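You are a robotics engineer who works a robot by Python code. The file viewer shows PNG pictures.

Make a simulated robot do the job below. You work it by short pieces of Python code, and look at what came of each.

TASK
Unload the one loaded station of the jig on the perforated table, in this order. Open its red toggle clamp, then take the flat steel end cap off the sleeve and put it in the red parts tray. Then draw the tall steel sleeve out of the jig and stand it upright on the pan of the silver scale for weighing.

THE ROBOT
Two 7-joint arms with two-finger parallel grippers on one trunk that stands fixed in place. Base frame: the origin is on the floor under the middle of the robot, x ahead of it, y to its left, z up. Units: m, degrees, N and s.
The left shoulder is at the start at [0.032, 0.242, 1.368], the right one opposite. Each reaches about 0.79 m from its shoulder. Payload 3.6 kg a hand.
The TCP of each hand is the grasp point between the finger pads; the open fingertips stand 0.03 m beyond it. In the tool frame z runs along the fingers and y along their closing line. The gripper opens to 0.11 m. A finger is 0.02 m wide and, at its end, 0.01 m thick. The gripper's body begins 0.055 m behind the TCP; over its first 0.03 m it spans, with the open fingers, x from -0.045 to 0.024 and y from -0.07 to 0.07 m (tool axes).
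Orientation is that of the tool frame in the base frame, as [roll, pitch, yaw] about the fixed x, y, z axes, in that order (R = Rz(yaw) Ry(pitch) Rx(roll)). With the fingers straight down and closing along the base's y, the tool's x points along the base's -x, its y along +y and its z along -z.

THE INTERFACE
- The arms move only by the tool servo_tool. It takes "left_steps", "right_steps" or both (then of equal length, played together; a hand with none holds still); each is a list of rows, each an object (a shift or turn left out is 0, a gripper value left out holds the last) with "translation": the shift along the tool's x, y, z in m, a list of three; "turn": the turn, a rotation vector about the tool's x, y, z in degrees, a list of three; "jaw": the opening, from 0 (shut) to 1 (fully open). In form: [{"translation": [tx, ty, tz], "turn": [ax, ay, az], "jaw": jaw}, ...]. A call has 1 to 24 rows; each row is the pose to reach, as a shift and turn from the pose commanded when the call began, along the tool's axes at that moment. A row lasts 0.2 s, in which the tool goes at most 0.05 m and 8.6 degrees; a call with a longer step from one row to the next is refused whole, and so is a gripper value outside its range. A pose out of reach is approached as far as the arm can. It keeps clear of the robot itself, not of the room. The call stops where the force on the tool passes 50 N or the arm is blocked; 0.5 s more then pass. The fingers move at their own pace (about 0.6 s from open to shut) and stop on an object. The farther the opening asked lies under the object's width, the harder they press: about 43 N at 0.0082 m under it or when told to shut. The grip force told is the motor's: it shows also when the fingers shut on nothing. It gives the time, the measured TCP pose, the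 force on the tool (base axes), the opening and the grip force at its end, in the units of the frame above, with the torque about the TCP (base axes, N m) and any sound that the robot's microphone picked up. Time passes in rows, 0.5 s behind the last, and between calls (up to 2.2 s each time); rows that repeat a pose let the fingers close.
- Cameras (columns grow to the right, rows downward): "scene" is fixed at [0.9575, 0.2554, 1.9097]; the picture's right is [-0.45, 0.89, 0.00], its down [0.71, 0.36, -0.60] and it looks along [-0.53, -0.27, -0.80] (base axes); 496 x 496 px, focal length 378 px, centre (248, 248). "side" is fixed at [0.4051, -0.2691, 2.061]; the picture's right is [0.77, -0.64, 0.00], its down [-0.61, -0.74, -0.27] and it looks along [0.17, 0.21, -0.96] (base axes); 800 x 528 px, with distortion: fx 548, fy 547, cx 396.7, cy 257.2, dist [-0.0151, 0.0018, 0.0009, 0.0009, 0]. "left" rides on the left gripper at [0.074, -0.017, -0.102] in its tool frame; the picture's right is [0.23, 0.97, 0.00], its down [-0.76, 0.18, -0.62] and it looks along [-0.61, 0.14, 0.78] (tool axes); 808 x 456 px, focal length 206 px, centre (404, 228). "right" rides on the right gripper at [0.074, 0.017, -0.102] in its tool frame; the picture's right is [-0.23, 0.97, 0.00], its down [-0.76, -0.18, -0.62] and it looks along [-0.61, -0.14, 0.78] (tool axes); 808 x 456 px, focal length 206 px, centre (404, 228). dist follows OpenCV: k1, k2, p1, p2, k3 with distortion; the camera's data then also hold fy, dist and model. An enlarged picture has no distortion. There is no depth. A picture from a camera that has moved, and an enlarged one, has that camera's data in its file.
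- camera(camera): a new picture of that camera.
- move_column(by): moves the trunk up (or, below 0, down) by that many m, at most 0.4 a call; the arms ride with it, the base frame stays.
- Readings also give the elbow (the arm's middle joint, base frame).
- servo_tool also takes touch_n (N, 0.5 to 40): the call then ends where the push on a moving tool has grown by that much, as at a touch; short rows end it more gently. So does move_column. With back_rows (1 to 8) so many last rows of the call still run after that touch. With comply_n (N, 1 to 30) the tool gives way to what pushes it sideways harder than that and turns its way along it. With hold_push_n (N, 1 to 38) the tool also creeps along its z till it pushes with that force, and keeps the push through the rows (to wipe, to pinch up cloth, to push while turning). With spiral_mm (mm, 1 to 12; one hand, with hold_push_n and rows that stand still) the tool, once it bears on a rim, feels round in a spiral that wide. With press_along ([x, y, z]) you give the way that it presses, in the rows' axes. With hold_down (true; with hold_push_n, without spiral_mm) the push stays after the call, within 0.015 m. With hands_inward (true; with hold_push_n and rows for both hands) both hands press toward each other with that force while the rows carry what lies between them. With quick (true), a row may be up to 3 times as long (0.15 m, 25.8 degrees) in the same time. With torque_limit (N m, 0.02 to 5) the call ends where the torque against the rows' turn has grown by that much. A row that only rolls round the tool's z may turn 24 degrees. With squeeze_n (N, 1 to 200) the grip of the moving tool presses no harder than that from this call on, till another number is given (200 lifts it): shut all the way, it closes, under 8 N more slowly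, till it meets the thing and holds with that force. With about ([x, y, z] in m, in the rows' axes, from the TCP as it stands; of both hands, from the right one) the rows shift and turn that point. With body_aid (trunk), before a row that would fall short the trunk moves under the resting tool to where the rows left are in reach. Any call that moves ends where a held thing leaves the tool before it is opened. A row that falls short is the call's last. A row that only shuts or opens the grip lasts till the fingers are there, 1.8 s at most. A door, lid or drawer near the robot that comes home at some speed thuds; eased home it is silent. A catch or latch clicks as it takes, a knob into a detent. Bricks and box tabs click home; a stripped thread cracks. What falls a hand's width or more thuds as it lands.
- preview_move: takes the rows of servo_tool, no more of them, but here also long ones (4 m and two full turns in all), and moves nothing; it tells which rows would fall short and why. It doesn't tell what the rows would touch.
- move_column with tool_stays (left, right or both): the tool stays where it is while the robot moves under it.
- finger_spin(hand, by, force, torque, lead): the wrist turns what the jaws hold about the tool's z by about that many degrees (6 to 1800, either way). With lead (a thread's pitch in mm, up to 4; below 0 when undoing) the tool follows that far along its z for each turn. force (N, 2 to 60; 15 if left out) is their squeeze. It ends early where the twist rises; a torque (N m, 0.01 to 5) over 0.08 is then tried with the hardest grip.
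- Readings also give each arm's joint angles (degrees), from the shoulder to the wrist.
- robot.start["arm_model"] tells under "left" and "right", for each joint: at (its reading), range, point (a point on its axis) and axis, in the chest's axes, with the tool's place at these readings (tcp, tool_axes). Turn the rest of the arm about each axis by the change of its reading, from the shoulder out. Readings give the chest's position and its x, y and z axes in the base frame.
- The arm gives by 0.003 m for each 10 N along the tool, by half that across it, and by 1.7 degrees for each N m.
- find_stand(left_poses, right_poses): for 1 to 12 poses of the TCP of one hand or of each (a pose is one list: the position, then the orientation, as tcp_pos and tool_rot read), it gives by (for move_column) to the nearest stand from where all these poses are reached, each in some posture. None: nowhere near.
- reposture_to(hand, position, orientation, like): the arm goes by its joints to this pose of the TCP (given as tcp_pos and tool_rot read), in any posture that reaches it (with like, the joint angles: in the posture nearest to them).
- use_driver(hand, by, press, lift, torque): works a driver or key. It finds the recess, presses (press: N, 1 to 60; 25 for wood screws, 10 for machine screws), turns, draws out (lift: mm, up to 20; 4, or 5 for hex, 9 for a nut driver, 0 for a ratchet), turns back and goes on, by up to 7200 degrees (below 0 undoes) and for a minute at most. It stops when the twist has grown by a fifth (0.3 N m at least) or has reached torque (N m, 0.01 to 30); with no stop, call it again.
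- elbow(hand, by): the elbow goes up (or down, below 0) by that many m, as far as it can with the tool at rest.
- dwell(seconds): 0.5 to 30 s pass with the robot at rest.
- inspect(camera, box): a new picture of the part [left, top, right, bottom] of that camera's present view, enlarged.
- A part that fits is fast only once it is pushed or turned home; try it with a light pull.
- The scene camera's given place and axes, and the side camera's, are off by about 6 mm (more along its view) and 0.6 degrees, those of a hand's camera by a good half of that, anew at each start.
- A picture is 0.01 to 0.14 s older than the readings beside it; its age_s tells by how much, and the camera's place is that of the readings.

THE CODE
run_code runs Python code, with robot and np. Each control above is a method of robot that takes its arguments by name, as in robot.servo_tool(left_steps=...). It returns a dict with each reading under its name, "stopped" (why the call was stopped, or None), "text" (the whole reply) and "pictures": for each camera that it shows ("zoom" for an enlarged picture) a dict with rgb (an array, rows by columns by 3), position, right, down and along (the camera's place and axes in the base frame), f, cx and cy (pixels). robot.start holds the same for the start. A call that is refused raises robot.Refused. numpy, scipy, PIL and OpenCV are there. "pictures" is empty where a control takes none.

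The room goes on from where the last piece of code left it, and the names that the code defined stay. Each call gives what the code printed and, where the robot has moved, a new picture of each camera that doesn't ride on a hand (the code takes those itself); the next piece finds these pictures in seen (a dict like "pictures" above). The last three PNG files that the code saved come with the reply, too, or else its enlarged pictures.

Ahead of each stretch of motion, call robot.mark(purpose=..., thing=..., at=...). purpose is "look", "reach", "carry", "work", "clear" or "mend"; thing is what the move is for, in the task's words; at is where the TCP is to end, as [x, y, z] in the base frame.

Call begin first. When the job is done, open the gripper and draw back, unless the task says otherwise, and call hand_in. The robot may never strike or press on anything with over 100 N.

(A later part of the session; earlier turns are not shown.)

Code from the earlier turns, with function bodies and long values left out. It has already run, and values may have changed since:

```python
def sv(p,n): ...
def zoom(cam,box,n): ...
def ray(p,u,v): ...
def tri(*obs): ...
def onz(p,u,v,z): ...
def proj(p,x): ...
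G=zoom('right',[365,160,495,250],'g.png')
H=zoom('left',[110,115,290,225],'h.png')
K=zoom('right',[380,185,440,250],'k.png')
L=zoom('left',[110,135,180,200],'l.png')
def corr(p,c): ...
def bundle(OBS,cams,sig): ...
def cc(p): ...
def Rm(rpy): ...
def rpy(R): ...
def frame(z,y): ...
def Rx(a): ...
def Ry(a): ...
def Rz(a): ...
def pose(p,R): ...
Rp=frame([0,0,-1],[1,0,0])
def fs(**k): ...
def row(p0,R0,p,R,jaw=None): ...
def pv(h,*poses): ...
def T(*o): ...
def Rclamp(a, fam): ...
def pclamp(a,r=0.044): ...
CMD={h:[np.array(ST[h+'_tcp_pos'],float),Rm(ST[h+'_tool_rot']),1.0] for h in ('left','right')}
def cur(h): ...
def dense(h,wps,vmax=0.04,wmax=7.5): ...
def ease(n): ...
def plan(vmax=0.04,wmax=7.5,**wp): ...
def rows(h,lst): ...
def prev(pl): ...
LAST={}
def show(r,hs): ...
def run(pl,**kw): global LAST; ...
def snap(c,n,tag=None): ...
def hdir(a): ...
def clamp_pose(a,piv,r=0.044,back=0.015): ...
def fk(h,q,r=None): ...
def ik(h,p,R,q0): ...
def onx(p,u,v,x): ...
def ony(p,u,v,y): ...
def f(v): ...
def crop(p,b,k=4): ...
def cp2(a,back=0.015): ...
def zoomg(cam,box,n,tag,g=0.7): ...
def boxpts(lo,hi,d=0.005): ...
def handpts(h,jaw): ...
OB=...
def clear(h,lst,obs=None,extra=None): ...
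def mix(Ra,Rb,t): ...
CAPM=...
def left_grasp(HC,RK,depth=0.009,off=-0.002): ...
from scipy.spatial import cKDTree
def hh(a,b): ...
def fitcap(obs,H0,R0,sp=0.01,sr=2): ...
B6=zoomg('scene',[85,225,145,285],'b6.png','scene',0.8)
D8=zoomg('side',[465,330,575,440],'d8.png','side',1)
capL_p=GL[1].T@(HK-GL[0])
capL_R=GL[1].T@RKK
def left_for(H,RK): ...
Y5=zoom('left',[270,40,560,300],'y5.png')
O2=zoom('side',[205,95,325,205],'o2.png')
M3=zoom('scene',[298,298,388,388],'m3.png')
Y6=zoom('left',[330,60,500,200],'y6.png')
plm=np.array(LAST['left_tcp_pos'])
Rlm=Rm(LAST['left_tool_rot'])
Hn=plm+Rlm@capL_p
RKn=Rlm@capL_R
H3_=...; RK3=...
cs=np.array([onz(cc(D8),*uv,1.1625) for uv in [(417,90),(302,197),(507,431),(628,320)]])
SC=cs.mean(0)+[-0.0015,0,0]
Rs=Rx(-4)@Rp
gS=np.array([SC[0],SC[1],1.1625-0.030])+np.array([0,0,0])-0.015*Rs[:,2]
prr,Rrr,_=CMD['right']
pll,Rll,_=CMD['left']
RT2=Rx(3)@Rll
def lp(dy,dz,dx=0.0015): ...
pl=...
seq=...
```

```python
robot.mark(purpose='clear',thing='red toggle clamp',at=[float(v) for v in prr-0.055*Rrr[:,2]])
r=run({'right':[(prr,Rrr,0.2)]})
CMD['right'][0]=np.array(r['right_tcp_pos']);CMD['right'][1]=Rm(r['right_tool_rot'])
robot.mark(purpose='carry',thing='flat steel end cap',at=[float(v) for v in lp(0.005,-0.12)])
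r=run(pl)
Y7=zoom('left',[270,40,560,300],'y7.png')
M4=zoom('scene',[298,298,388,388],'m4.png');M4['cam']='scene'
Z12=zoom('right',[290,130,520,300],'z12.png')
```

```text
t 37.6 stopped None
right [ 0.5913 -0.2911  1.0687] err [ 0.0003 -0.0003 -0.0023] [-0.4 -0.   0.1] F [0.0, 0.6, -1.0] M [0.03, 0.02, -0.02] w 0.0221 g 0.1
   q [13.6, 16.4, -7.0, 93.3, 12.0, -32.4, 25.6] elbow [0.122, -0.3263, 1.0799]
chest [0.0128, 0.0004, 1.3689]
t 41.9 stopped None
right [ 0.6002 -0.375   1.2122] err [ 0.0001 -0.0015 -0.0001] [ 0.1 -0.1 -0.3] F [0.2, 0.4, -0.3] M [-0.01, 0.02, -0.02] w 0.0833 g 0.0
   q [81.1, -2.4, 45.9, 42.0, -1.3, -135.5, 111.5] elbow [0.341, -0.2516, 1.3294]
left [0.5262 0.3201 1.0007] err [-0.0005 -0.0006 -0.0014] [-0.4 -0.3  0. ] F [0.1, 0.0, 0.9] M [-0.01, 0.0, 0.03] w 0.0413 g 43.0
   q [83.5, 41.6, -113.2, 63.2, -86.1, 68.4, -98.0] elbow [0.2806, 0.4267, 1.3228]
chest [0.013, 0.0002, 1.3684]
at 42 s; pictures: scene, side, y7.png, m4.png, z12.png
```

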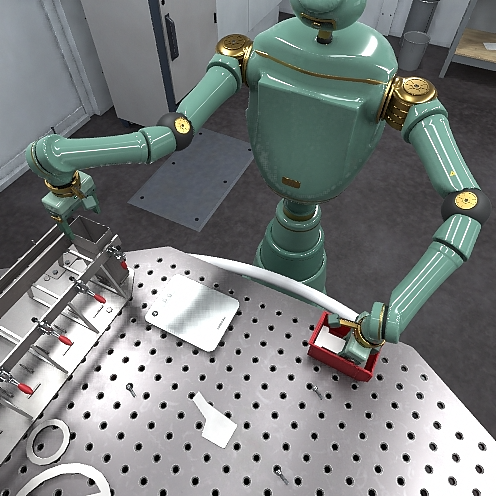

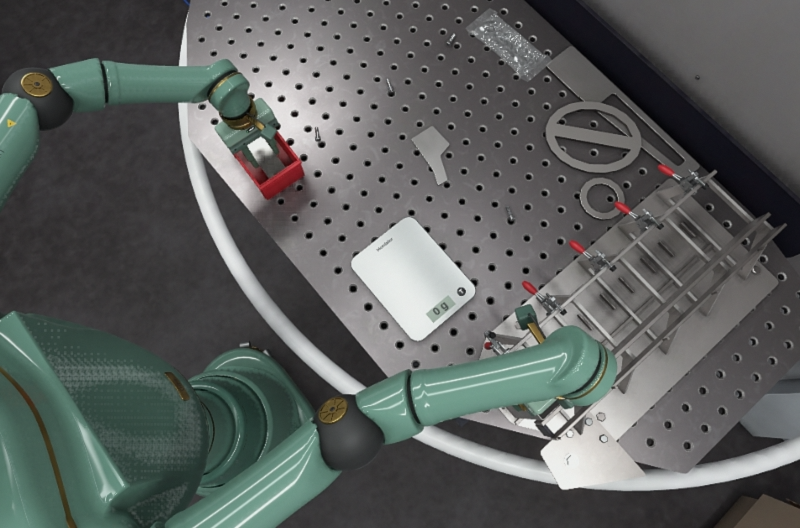

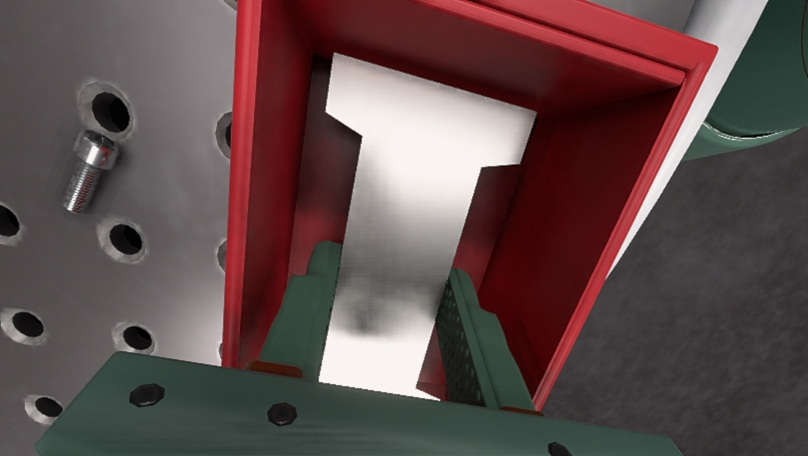

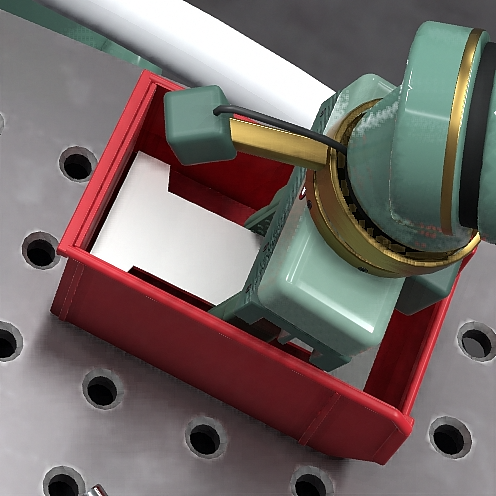

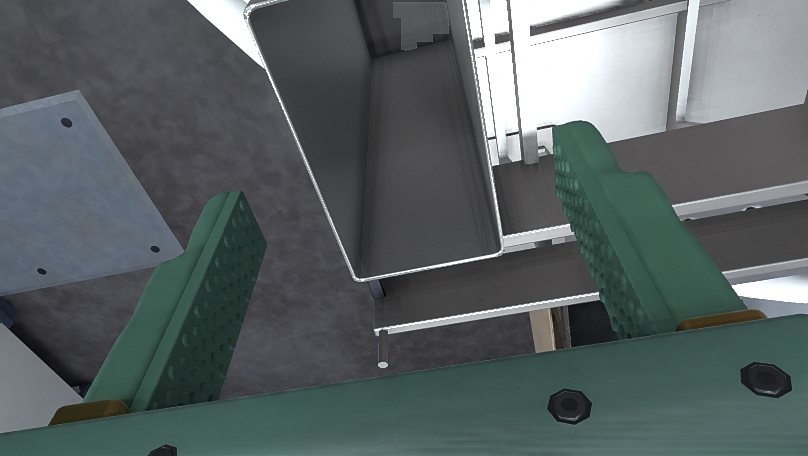

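```python
plm=np.array(LAST['left_tcp_pos']);Rlm=Rm(LAST['left_tool_rot']);Hn=plm+Rlm@capL_p;RKn=Rlm@capL_R
print('floor corner',onz(Y7,312,55,0.954),onz(Y7,540,116,0.954),'cap',onz(Y7,334,52,Hn[2]-0.002),onz(Y7,536,111,Hn[2]-0.002),Hn)
p0=CMD['left'][0].copy()
r=run({'left':[(p0+[0,-0.001*min(1,k/2),-0.004*k],RT2,None) for k in range(1,8)]},touch_n=3)
Y8=zoom('left',[270,40,560,300],'y8.png')
M5=zoom('scene',[298,298,388,388],'m5.png');M5['cam']='scene'
```

```text
floor corner [0.5635 0.2425 0.954 ] [0.4727 0.2454 0.954 ] cap [0.5534 0.2451 0.9797] [0.4852 0.2485 0.9797] [0.5266 0.3123 0.9817]
t 43.6 stopped stopped in row 6 (left hand): the force on the tool changed by as much as was asked; the commanded pose now lies on the row's line, as far along as the tool got
left [0.5263 0.32   0.9864] err [-0.0004  0.0003  0.0123] [-0.6 -0.1  0.1] F [0.3, -0.4, -0.2] M [0.0, 0.02, 0.0] w 0.0413 g 43.1
   q [81.2, 40.3, -112.5, 60.4, -85.1, 67.6, -99.5] elbow [0.2814, 0.4249, 1.3101]
chest [0.0138, 0.0, 1.3696]
at 44 s; pictures: scene, side, y8.png, m5.png
```

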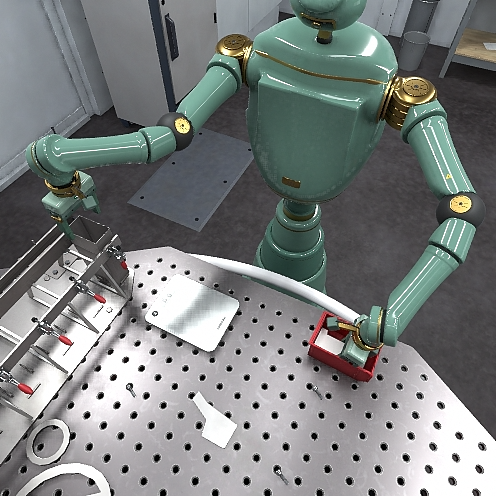

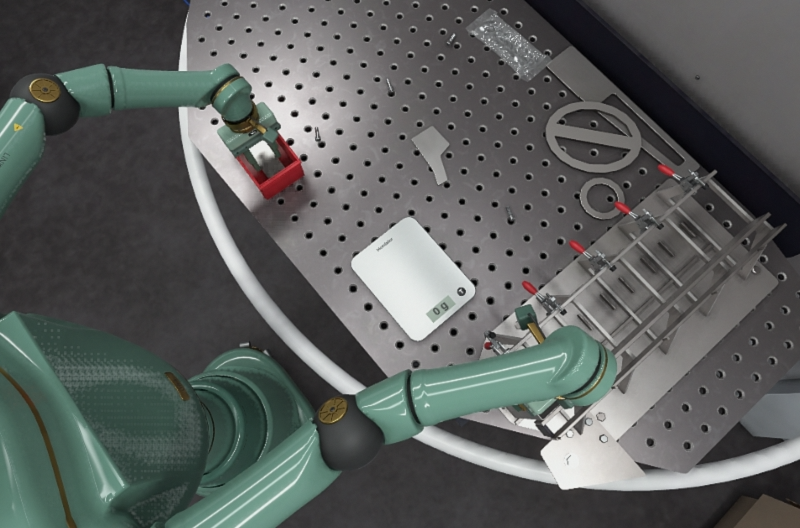

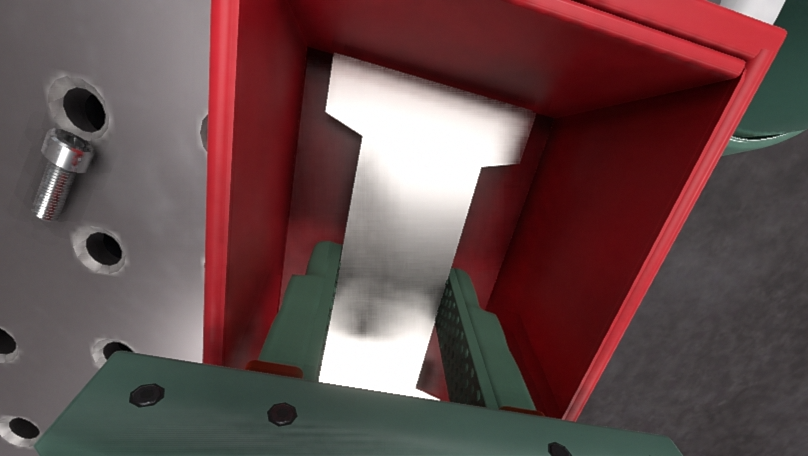

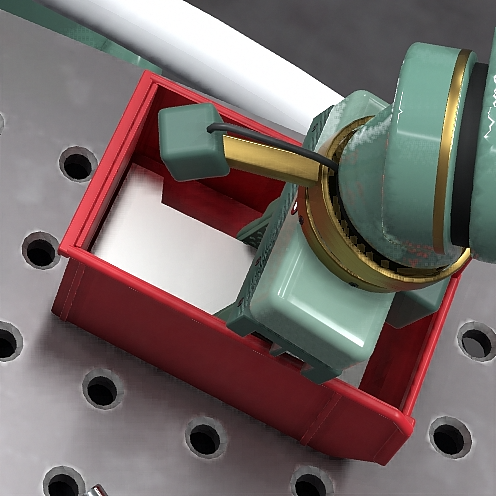

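```python
print('rim',[onz(Z12,*uv,1.1625) for uv in [(355,282),(504,253),(243,8)]])
pll,Rll,_=CMD['left']
robot.mark(purpose='clear',thing='flat steel end cap',at=[0.47,0.33,1.17])
r=run({'left':[(pll,Rll,0.44)]})
CMD['left'][0]=np.array(r['left_tcp_pos']);CMD['left'][1]=Rm(r['left_tool_rot'])
pll,Rll,_=CMD['left']
if r['left_grasp_force']<1:
    pl=plan(vmax=0.035,left=[(pll+[0,0.003,0.03],Rll,0.44),(pll+[0,0.005,0.09],Rll,0.44),([0.47,0.33,1.17],Rll,1.0)])
    print(prev(pl))
    r=run(pl)
M6=zoom('scene',[298,298,388,388],'m6.png')
O3=zoom('side',[205,95,325,205],'o3.png')
```

```text
rim [array([ 0.5705, -0.4292,  1.1625]), array([ 0.6256, -0.4283,  1.1625]), array([ 0.5705, -0.3302,  1.1625])]
t 44.4 stopped None
left [0.5267 0.3197 0.9862] err [ 0.0004 -0.0003 -0.0002] [ 0.4 -0.  -0.1] F [-0.2, -1.3, 0.6] M [0.01, -0.02, -0.03] w 0.0483 g 0.0
   q [81.3, 40.2, -112.7, 60.7, -85.5, 67.4, -98.9] elbow [0.2812, 0.4218, 1.3114]
chest [0.014, 0.0003, 1.3697]
(7, 'every row is in reach')
t 46.5 stopped None
left [0.4694 0.3302 1.1678] err [-0.0006  0.0002 -0.0022] [-0.2 -0.2  0.1] F [-0.2, -0.8, 0.3] M [0.0, 0.02, -0.03] w 0.1102 g 0.0
   q [107.7, 58.6, -114.9, 91.9, -94.8, 86.3, -89.9] elbow [0.2122, 0.4937, 1.4057]
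chest [0.0138, 0.0002, 1.3697]
at 47 s; pictures: scene, side, m6.png, o3.png
```

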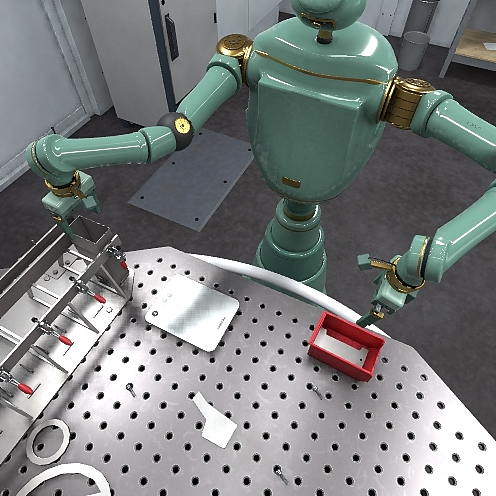

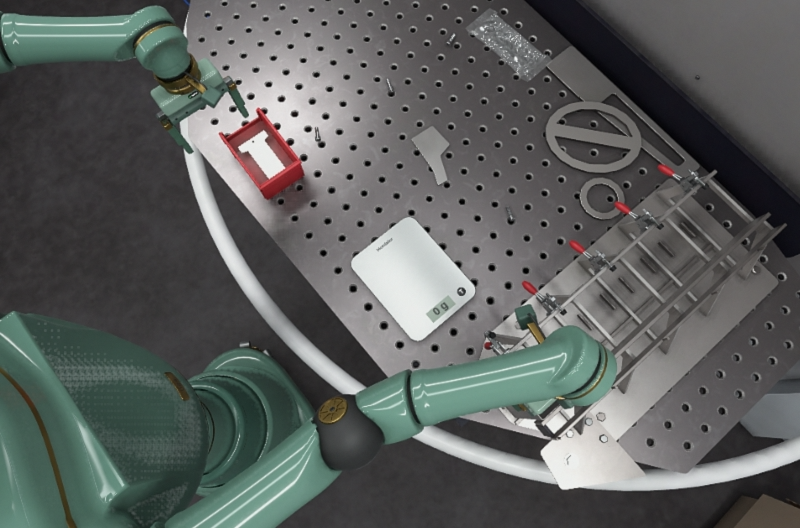

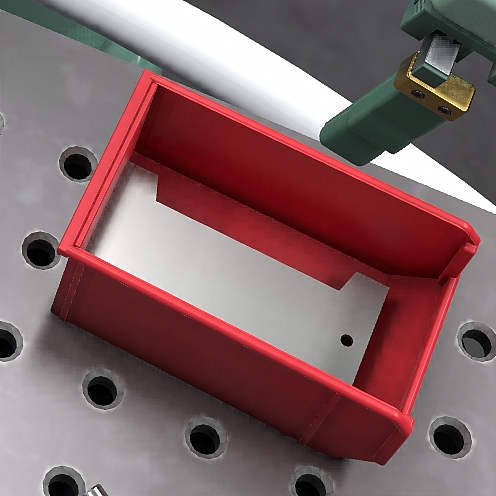

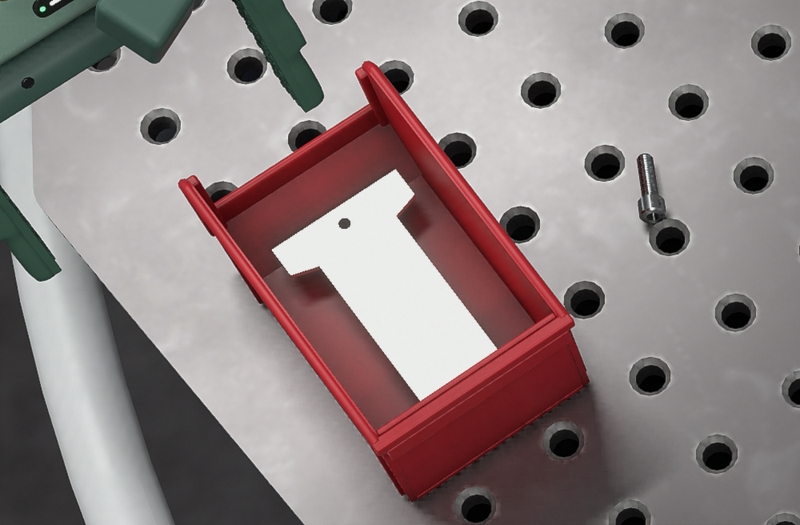

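```python
gS=np.array([0.5987,-0.3778,1.1475])
robot.mark(purpose='reach',thing='tall steel sleeve',at=[float(v) for v in gS])
pl=plan(vmax=0.022,right=[(gS,Rs,0.68)]);pl['right']+=[(gS,Rs,0.0)]
r=run(pl)
Z13=zoom('right',[250,40,560,300],'z13.png')
C8=zoom('scene',[40,190,150,300],'c8.png')
```

```text
t 48.8 stopped None
right [ 0.5975 -0.3813  1.1456] err [-0.0012 -0.0035 -0.0019] [ 0.3  0.2 -0.2] F [0.9, -0.6, -0.4] M [0.14, -0.08, 0.02] w 0.0562 g 43.2
   q [73.9, -1.1, 43.5, 41.7, -1.1, -126.8, 107.3] elbow [0.3346, -0.256, 1.2919]
chest [0.0141, 0.0003, 1.3696]
at 49 s; pictures: scene, side, z13.png, c8.png
```

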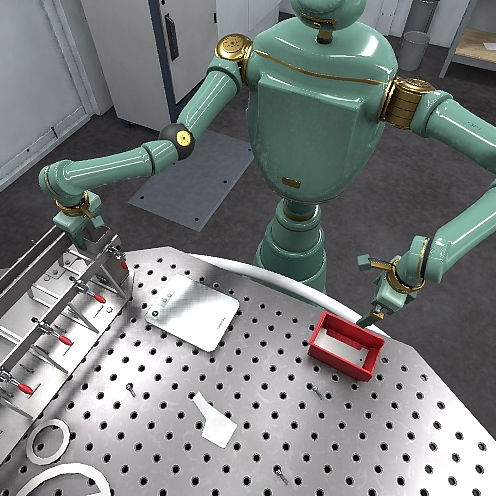

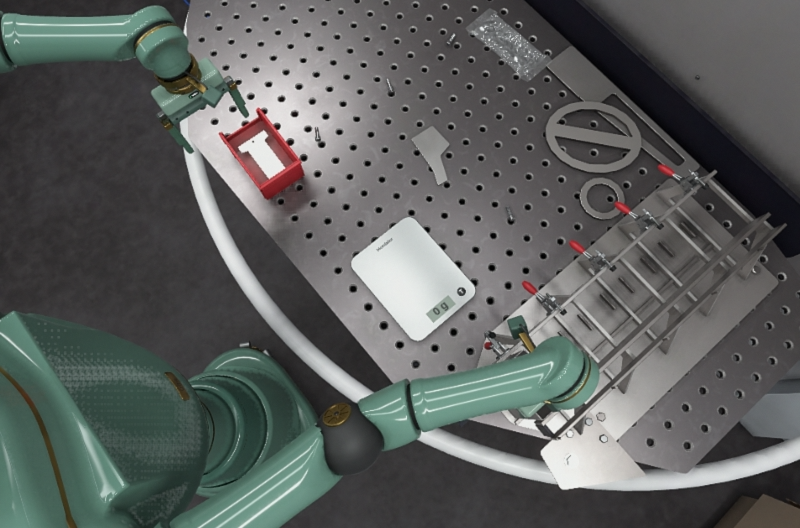

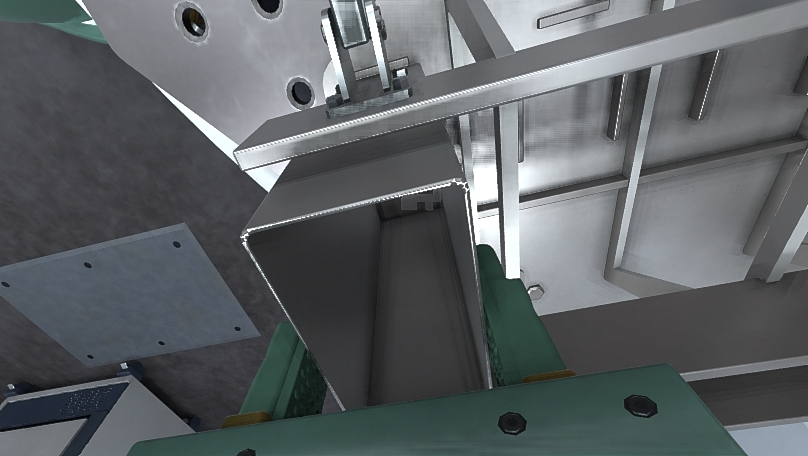

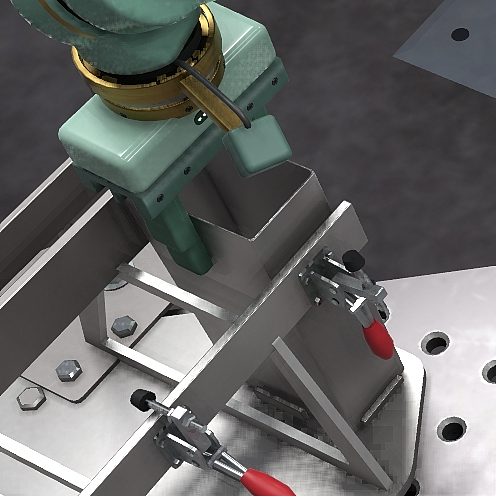

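```python
GS=(np.array(LAST['right_tcp_pos']),Rm(LAST['right_tool_rot']))
robot.mark(purpose='carry',thing='tall steel sleeve',at=[0.595,-0.078,float(gS[2]+0.015)])
r=run({'right':[(gS+[0.0005*min(1,dz/0.02),0.0025*min(1,dz/0.03),dz],Rs,None) for dz in (0.003,0.008,0.015,0.025,0.038,0.048)]})
Z14=zoom('right',[250,40,560,300],'z14.png')
C9=zoom('scene',[40,190,150,300],'c9.png');C9['cam']='scene'
D9=zoomg('side',[465,330,575,440],'d9.png','side',1)
```

```text
t 50.4 stopped None
right [ 0.6004 -0.3768  1.1957] err [ 0.0012 -0.0015  0.0002] [ 0.4 -0.  -0.3] F [-0.4, -0.2, -6.2] M [-0.01, 0.0, -0.01] w 0.0562 g 43.8
   q [79.6, -2.1, 46.1, 41.7, -2.3, -132.7, 110.0] elbow [0.3437, -0.2493, 1.3244]
chest [0.0132, 0.0, 1.3695]
at 50 s; pictures: scene, side, z14.png, c9.png, d9.png
```

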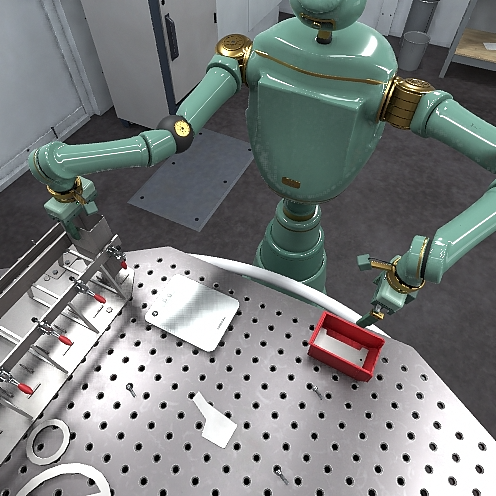

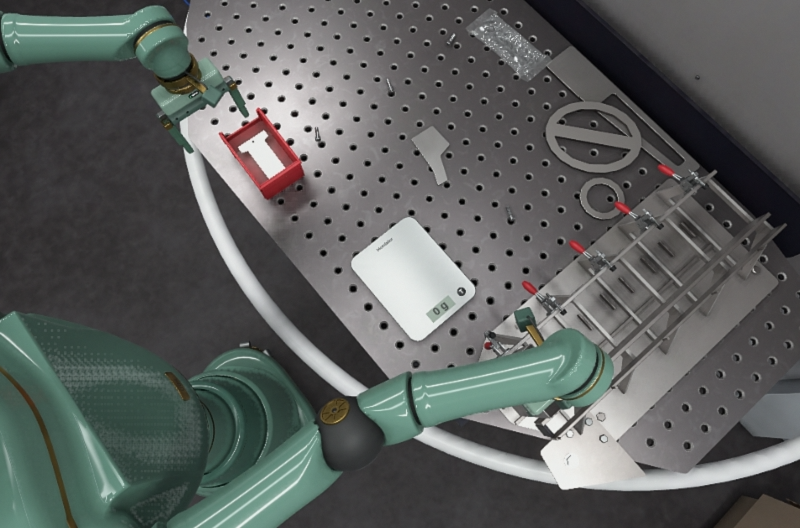

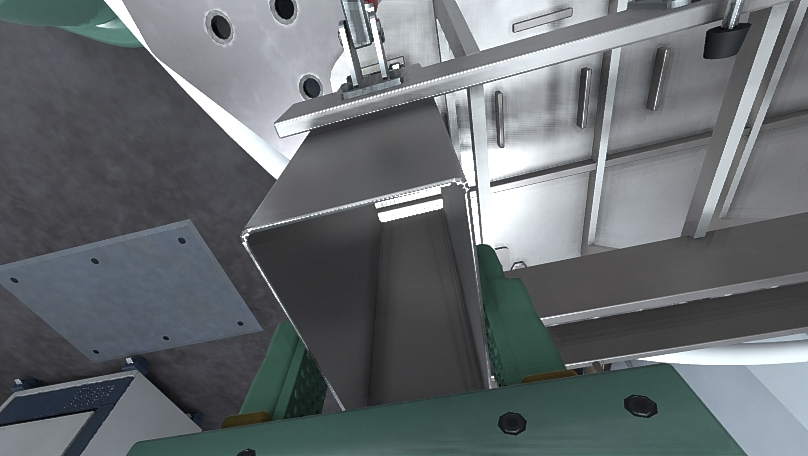

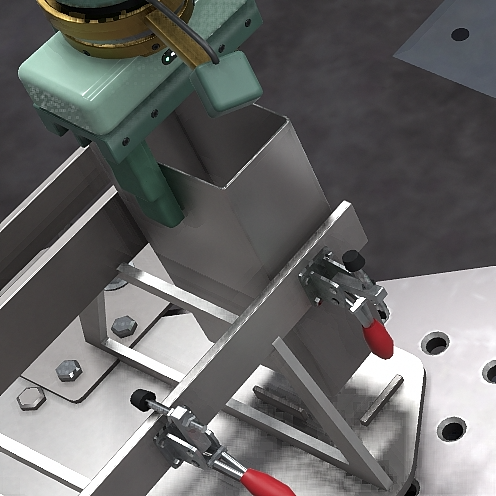

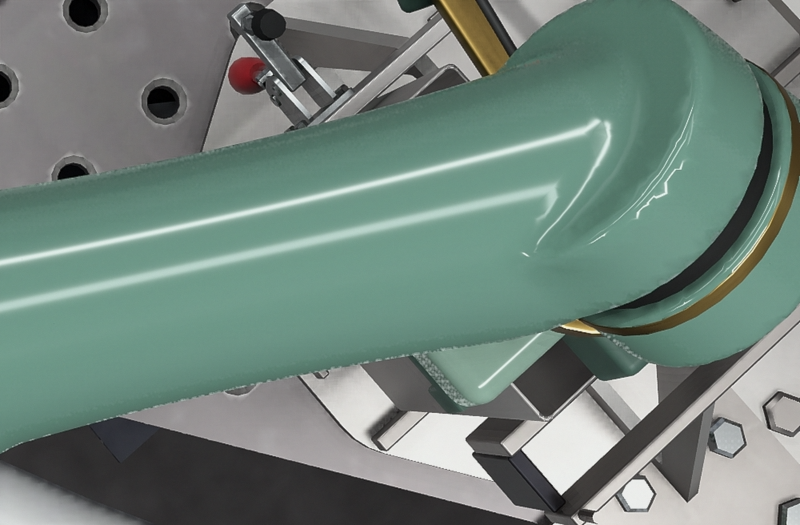

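```python
p0=CMD['right'][0].copy()
slv=(boxpts([0.5975-0.028,-0.4295,0.957],[0.5975+0.028,-0.329,1.1625],0.006)-GS[0])@GS[1]
tgt=np.array([0.597,-0.088,1.176])
pl=plan(vmax=0.033,right=[(p0+[-0.03,-0.002,0.001],Rs),(p0+[-0.072,-0.001,0.002],Rs),([0.512,-0.325,1.198],Rs),([0.535,-0.2,1.198],Rs),([0.59,-0.105,1.193],Rs),(tgt,Rs)])
pl['right']=[(p,R,None) for p,R,j in pl['right']]
print(prev({'right':pl['right']+[(tgt+[0,0,-0.025],Rs,None)]}))
obs=['rail','back','clamp','handle','scale','table','gusset','clamp2']
for i,w in enumerate(pl['right']): print(i,w[0],{k:v[0] for k,v in clear('right',[w],obs=obs,extra=slv).items() if v[0]<0.04})
```

```text
(14, 'every row is in reach')
0 [ 0.5796 -0.377   1.1962] {'rail': 0.0009, 'back': 0.0042, 'clamp': 0.0068, 'handle': 0.0221, 'gusset': 0.0374}
1 [ 0.5468 -0.3771  1.197 ] {'rail': 0.001, 'back': 0.0043, 'clamp': 0.0242, 'handle': 0.0335}
2 [ 0.5195 -0.3661  1.1977] {'rail': 0.0193, 'back': 0.0228}
3 [ 0.5125 -0.3341  1.198 ] {'rail': 0.0262}
4 [ 0.5132 -0.3013  1.198 ] {'rail': 0.0254}
5 [ 0.5178 -0.2689  1.198 ] {'rail': 0.0206}
6 [ 0.5249 -0.2368  1.198 ] {'rail': 0.0344, 'scale': 0.0371}
7 [ 0.5335 -0.2051  1.198 ] {'clamp': 0.038, 'scale': 0.0371}
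8 [ 0.546  -0.1748  1.1978] {'scale': 0.0368}
9 [ 0.5635 -0.1471  1.1968] {'scale': 0.0358}
10 [ 0.5818 -0.1199  1.1948] {'scale': 0.0338}
11 [ 0.5936 -0.0968  1.1874] {'scale': 0.0264}
12 [ 0.597 -0.088  1.176] {'table': 0.036, 'scale': 0.015}
at 50 s; pictures: scene, side
```

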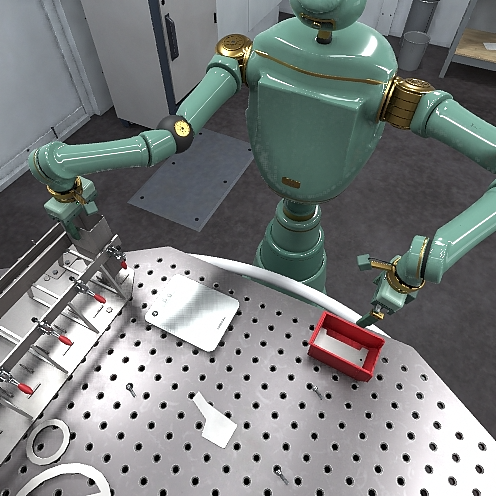

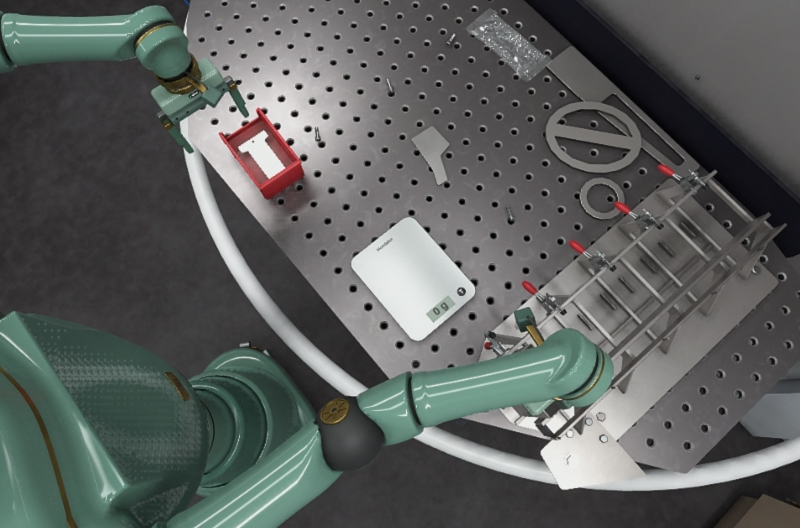

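```python
head=[(p0+[dx,dy,0.001],Rs,None) for dx,dy in [(-0.007,-0.0015),(-0.02,-0.002),(-0.037,-0.002),(-0.056,-0.002),(-0.075,-0.001),(-0.086,0.016)]]
lst=head+pl['right'][3:]
r=run({'right':lst})
Z15=zoom('right',[250,40,560,300],'z15.png')
F2=zoom('scene',[110,190,270,360],'f2.png');F2['cam']='scene'
Y9=zoom('left',[200,0,560,200],'y9.png')
```

```text
t 56.6 stopped None
right [ 0.5982 -0.0902  1.1777] err [ 0.0012 -0.0022  0.0017] [ 0.3 -0.1 -0.2] F [-0.1, 0.0, -5.4] M [0.03, 0.0, -0.02] w 0.0558 g 42.7
   q [94.0, 1.9, -94.9, 37.8, 127.8, -110.5, 161.8] elbow [0.344, -0.2229, 1.3707]
chest [0.0134, -0.0005, 1.3637]
at 57 s; pictures: scene, side, z15.png, f2.png, y9.png
```

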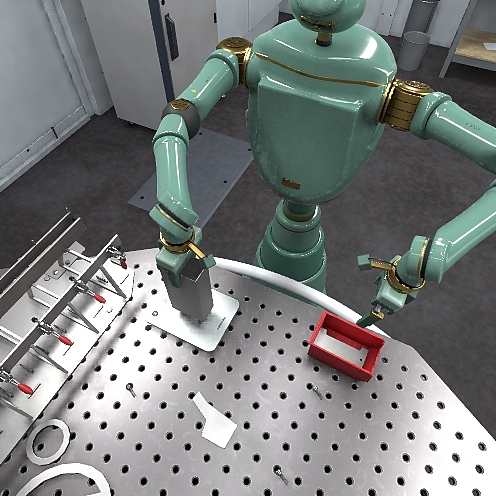

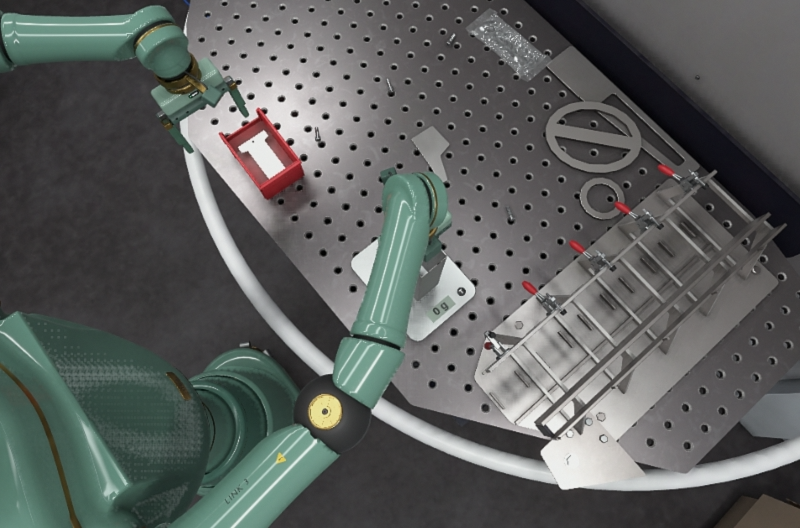

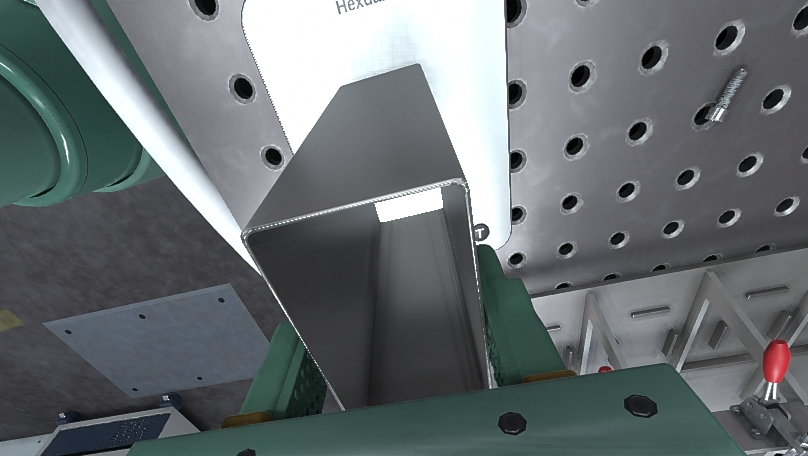

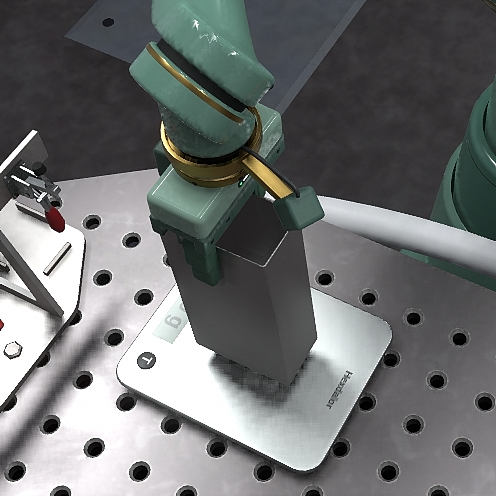

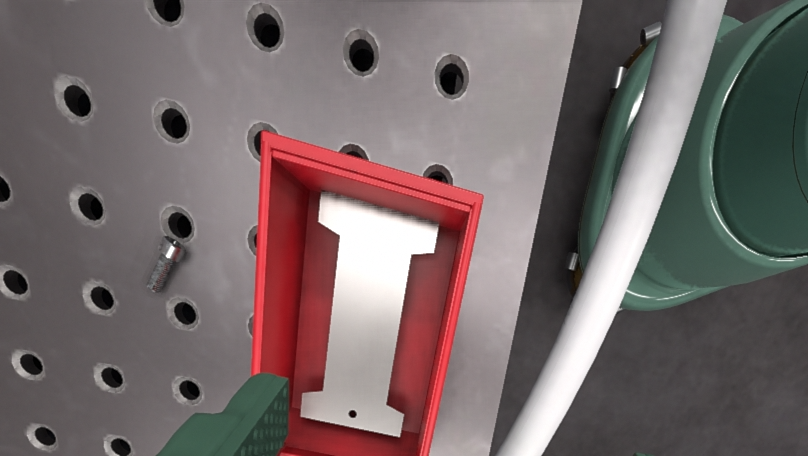

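```python
p0=CMD['right'][0].copy()
r=run({'right':[(p0+[0,0,-dz],Rs,None) for dz in (0.005,0.010,0.013,0.016,0.018,0.020,0.022,0.024,0.026)]},touch_n=5)
E2=zoom('side',[395,255,485,345],'e2.png')
F3=zoom('scene',[130,250,250,360],'f3.png')
```

```text
t 59.0 stopped stopped in row 9 (right hand): the force on the tool changed by as much as was asked; the commanded pose now lies on the row's line, as far along as the tool got
right [ 0.5979 -0.0912  1.1556] err [ 0.0009 -0.0032  0.0056] [ 0.3 -0.1 -0.2] F [0.6, 0.3, -2.8] M [-0.08, -0.03, 0.0] w 0.0558 g 43.1
   q [91.9, 1.5, -95.0, 37.0, 125.4, -108.0, 160.3] elbow [0.345, -0.219, 1.3597]
chest [0.013, -0.0006, 1.3636]
at 59 s; pictures: scene, side, e2.png, f3.png
```

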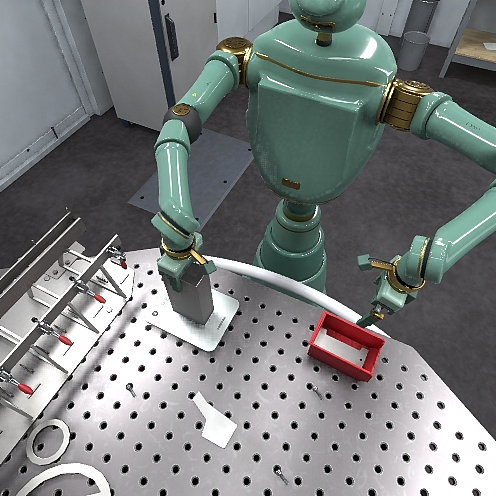

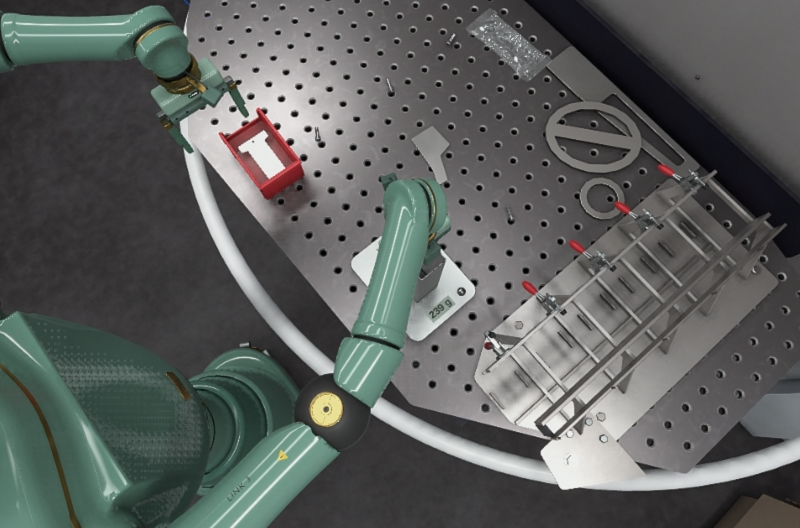

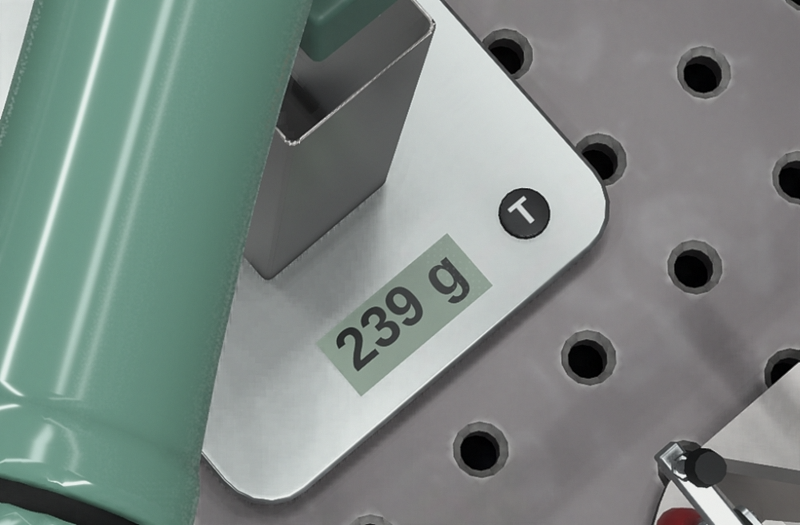

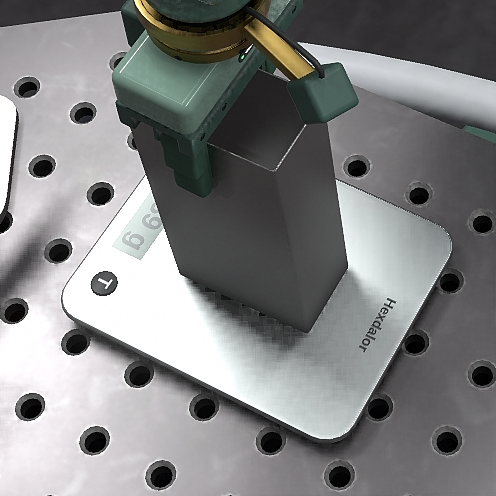

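```python
p0,R0,_=CMD['right']
end=np.array([0.47,-0.2,1.28])
robot.mark(purpose='clear',thing='tall steel sleeve',at=[float(v) for v in end])
CMD['right'][2]=0.85
pl=plan(vmax=0.035,right=[(p0+[0,0,0.04],R0,0.9),(p0+[-0.006,-0.012,0.08],R0,1.0),(end,R0,1.0)])
CMD['right'][2]=0.0
slv2=(slv@R0.T+p0);tr=cKDTree(slv2)
print(prev(pl),[round(float(tr.query(handpts('right',j)@R.T+p)[0].min()),3) for p,R,j in pl['right']])
if prev(pl)[1].startswith('every'):
    r=run({'right':[(p0,R0,0.85)]})
    r=run(pl)
E3=zoom('side',[330,170,510,360],'e3.png')
F4=zoom('scene',[60,210,260,370],'f4.png')
O4=zoom('side',[205,95,325,205],'o4.png')
```

```text
(9, 'every row is in reach') [0.02, 0.023, 0.039, 0.052, 0.064, 0.072, 0.081, 0.092, 0.1]
t 59.5 stopped None
right [ 0.5976 -0.0892  1.1564] err [-0.0003  0.002   0.0008] [0. 0. 0.] F [-0.5, 0.5, 1.2] M [0.0, 0.04, -0.03] w 0.094 g 0.0
   q [91.9, 1.2, -94.9, 36.4, 125.5, -108.2, 160.1] elbow [0.3483, -0.2173, 1.3614]
chest [0.0149, -0.0005, 1.3643]
t 61.7 stopped None
right [ 0.4704 -0.1978  1.2796] err [ 0.0004  0.0022 -0.0004] [ 0.1 -0.  -0.1] F [0.6, 0.0, 0.8] M [-0.01, 0.02, -0.02] w 0.1098 g 0.0
   q [125.9, 33.6, -118.5, 94.1, 146.0, -100.6, 172.8] elbow [0.2672, -0.3944, 1.5047]
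chest [0.0138, -0.0013, 1.3623]
at 62 s; pictures: scene, side, e3.png, f4.png, o4.png
```

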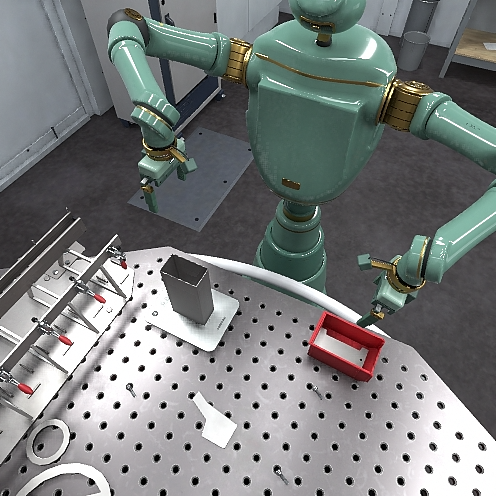

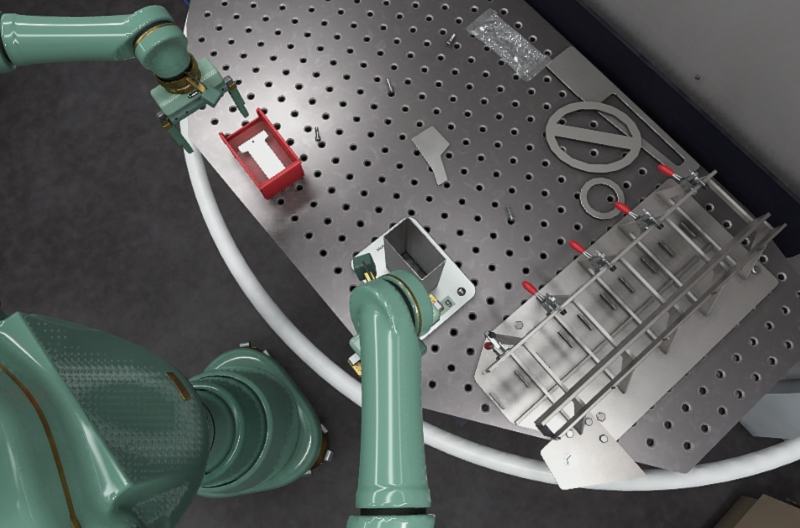

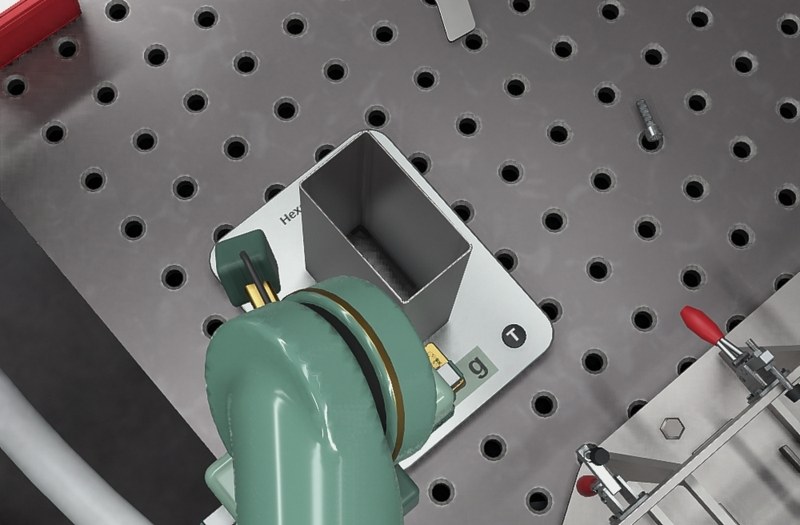

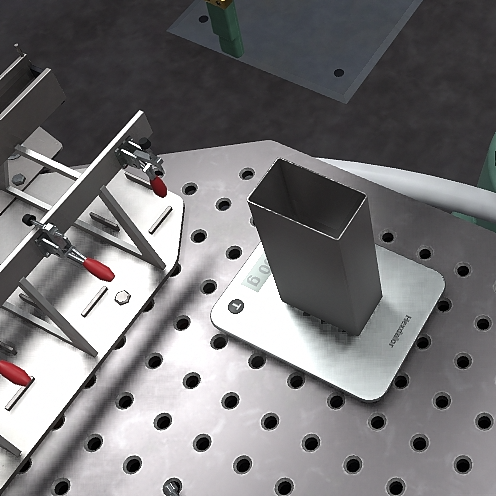

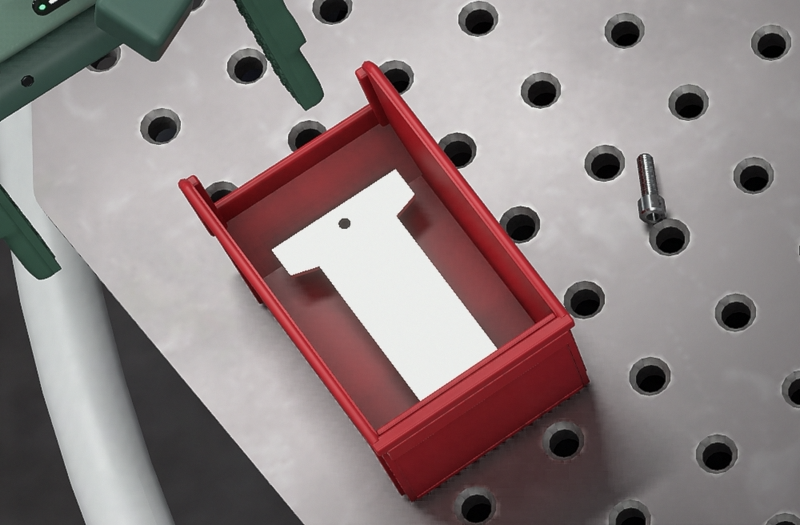

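```python
Rr=snap('right','rr.png')
u=proj(Rr,[0.602,-0.178,0.968]);print(u)
zoom('right',[int(u[0]-60),int(u[1]-45),int(u[0]+60),int(u[1]+45)],'disp.png')
zoom('scene',[85,225,145,285],'bend.png');
```

```text
[478.8041  69.9006]
at 62 s; pictures: rr.png, disp.png, bend.png
```

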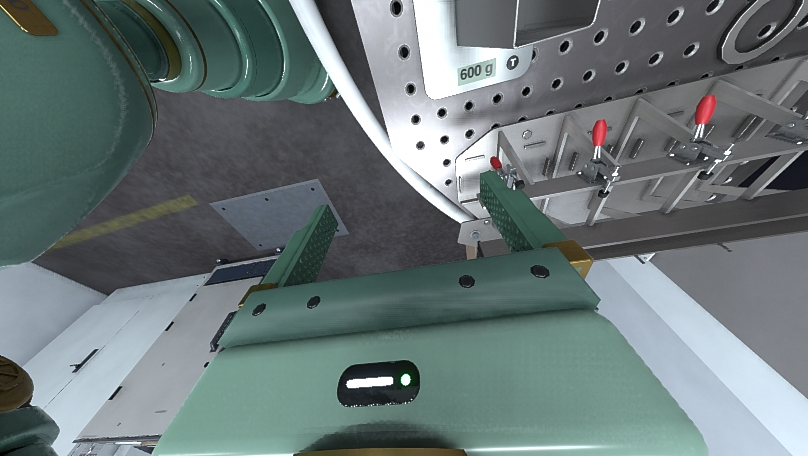

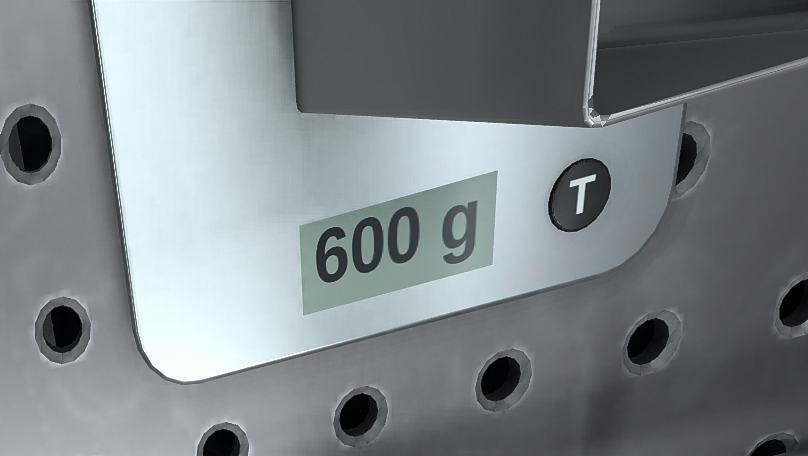

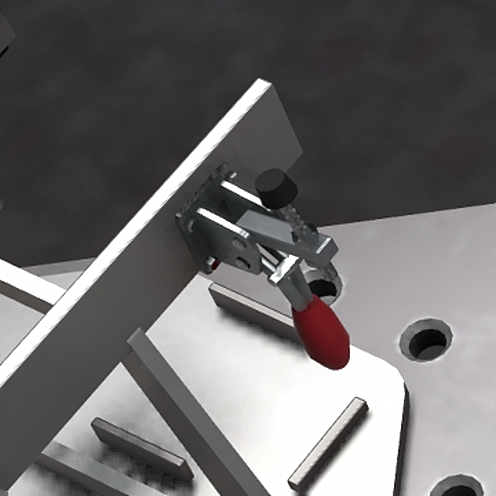

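Request:
hand_in()

```text
Handed in.
```

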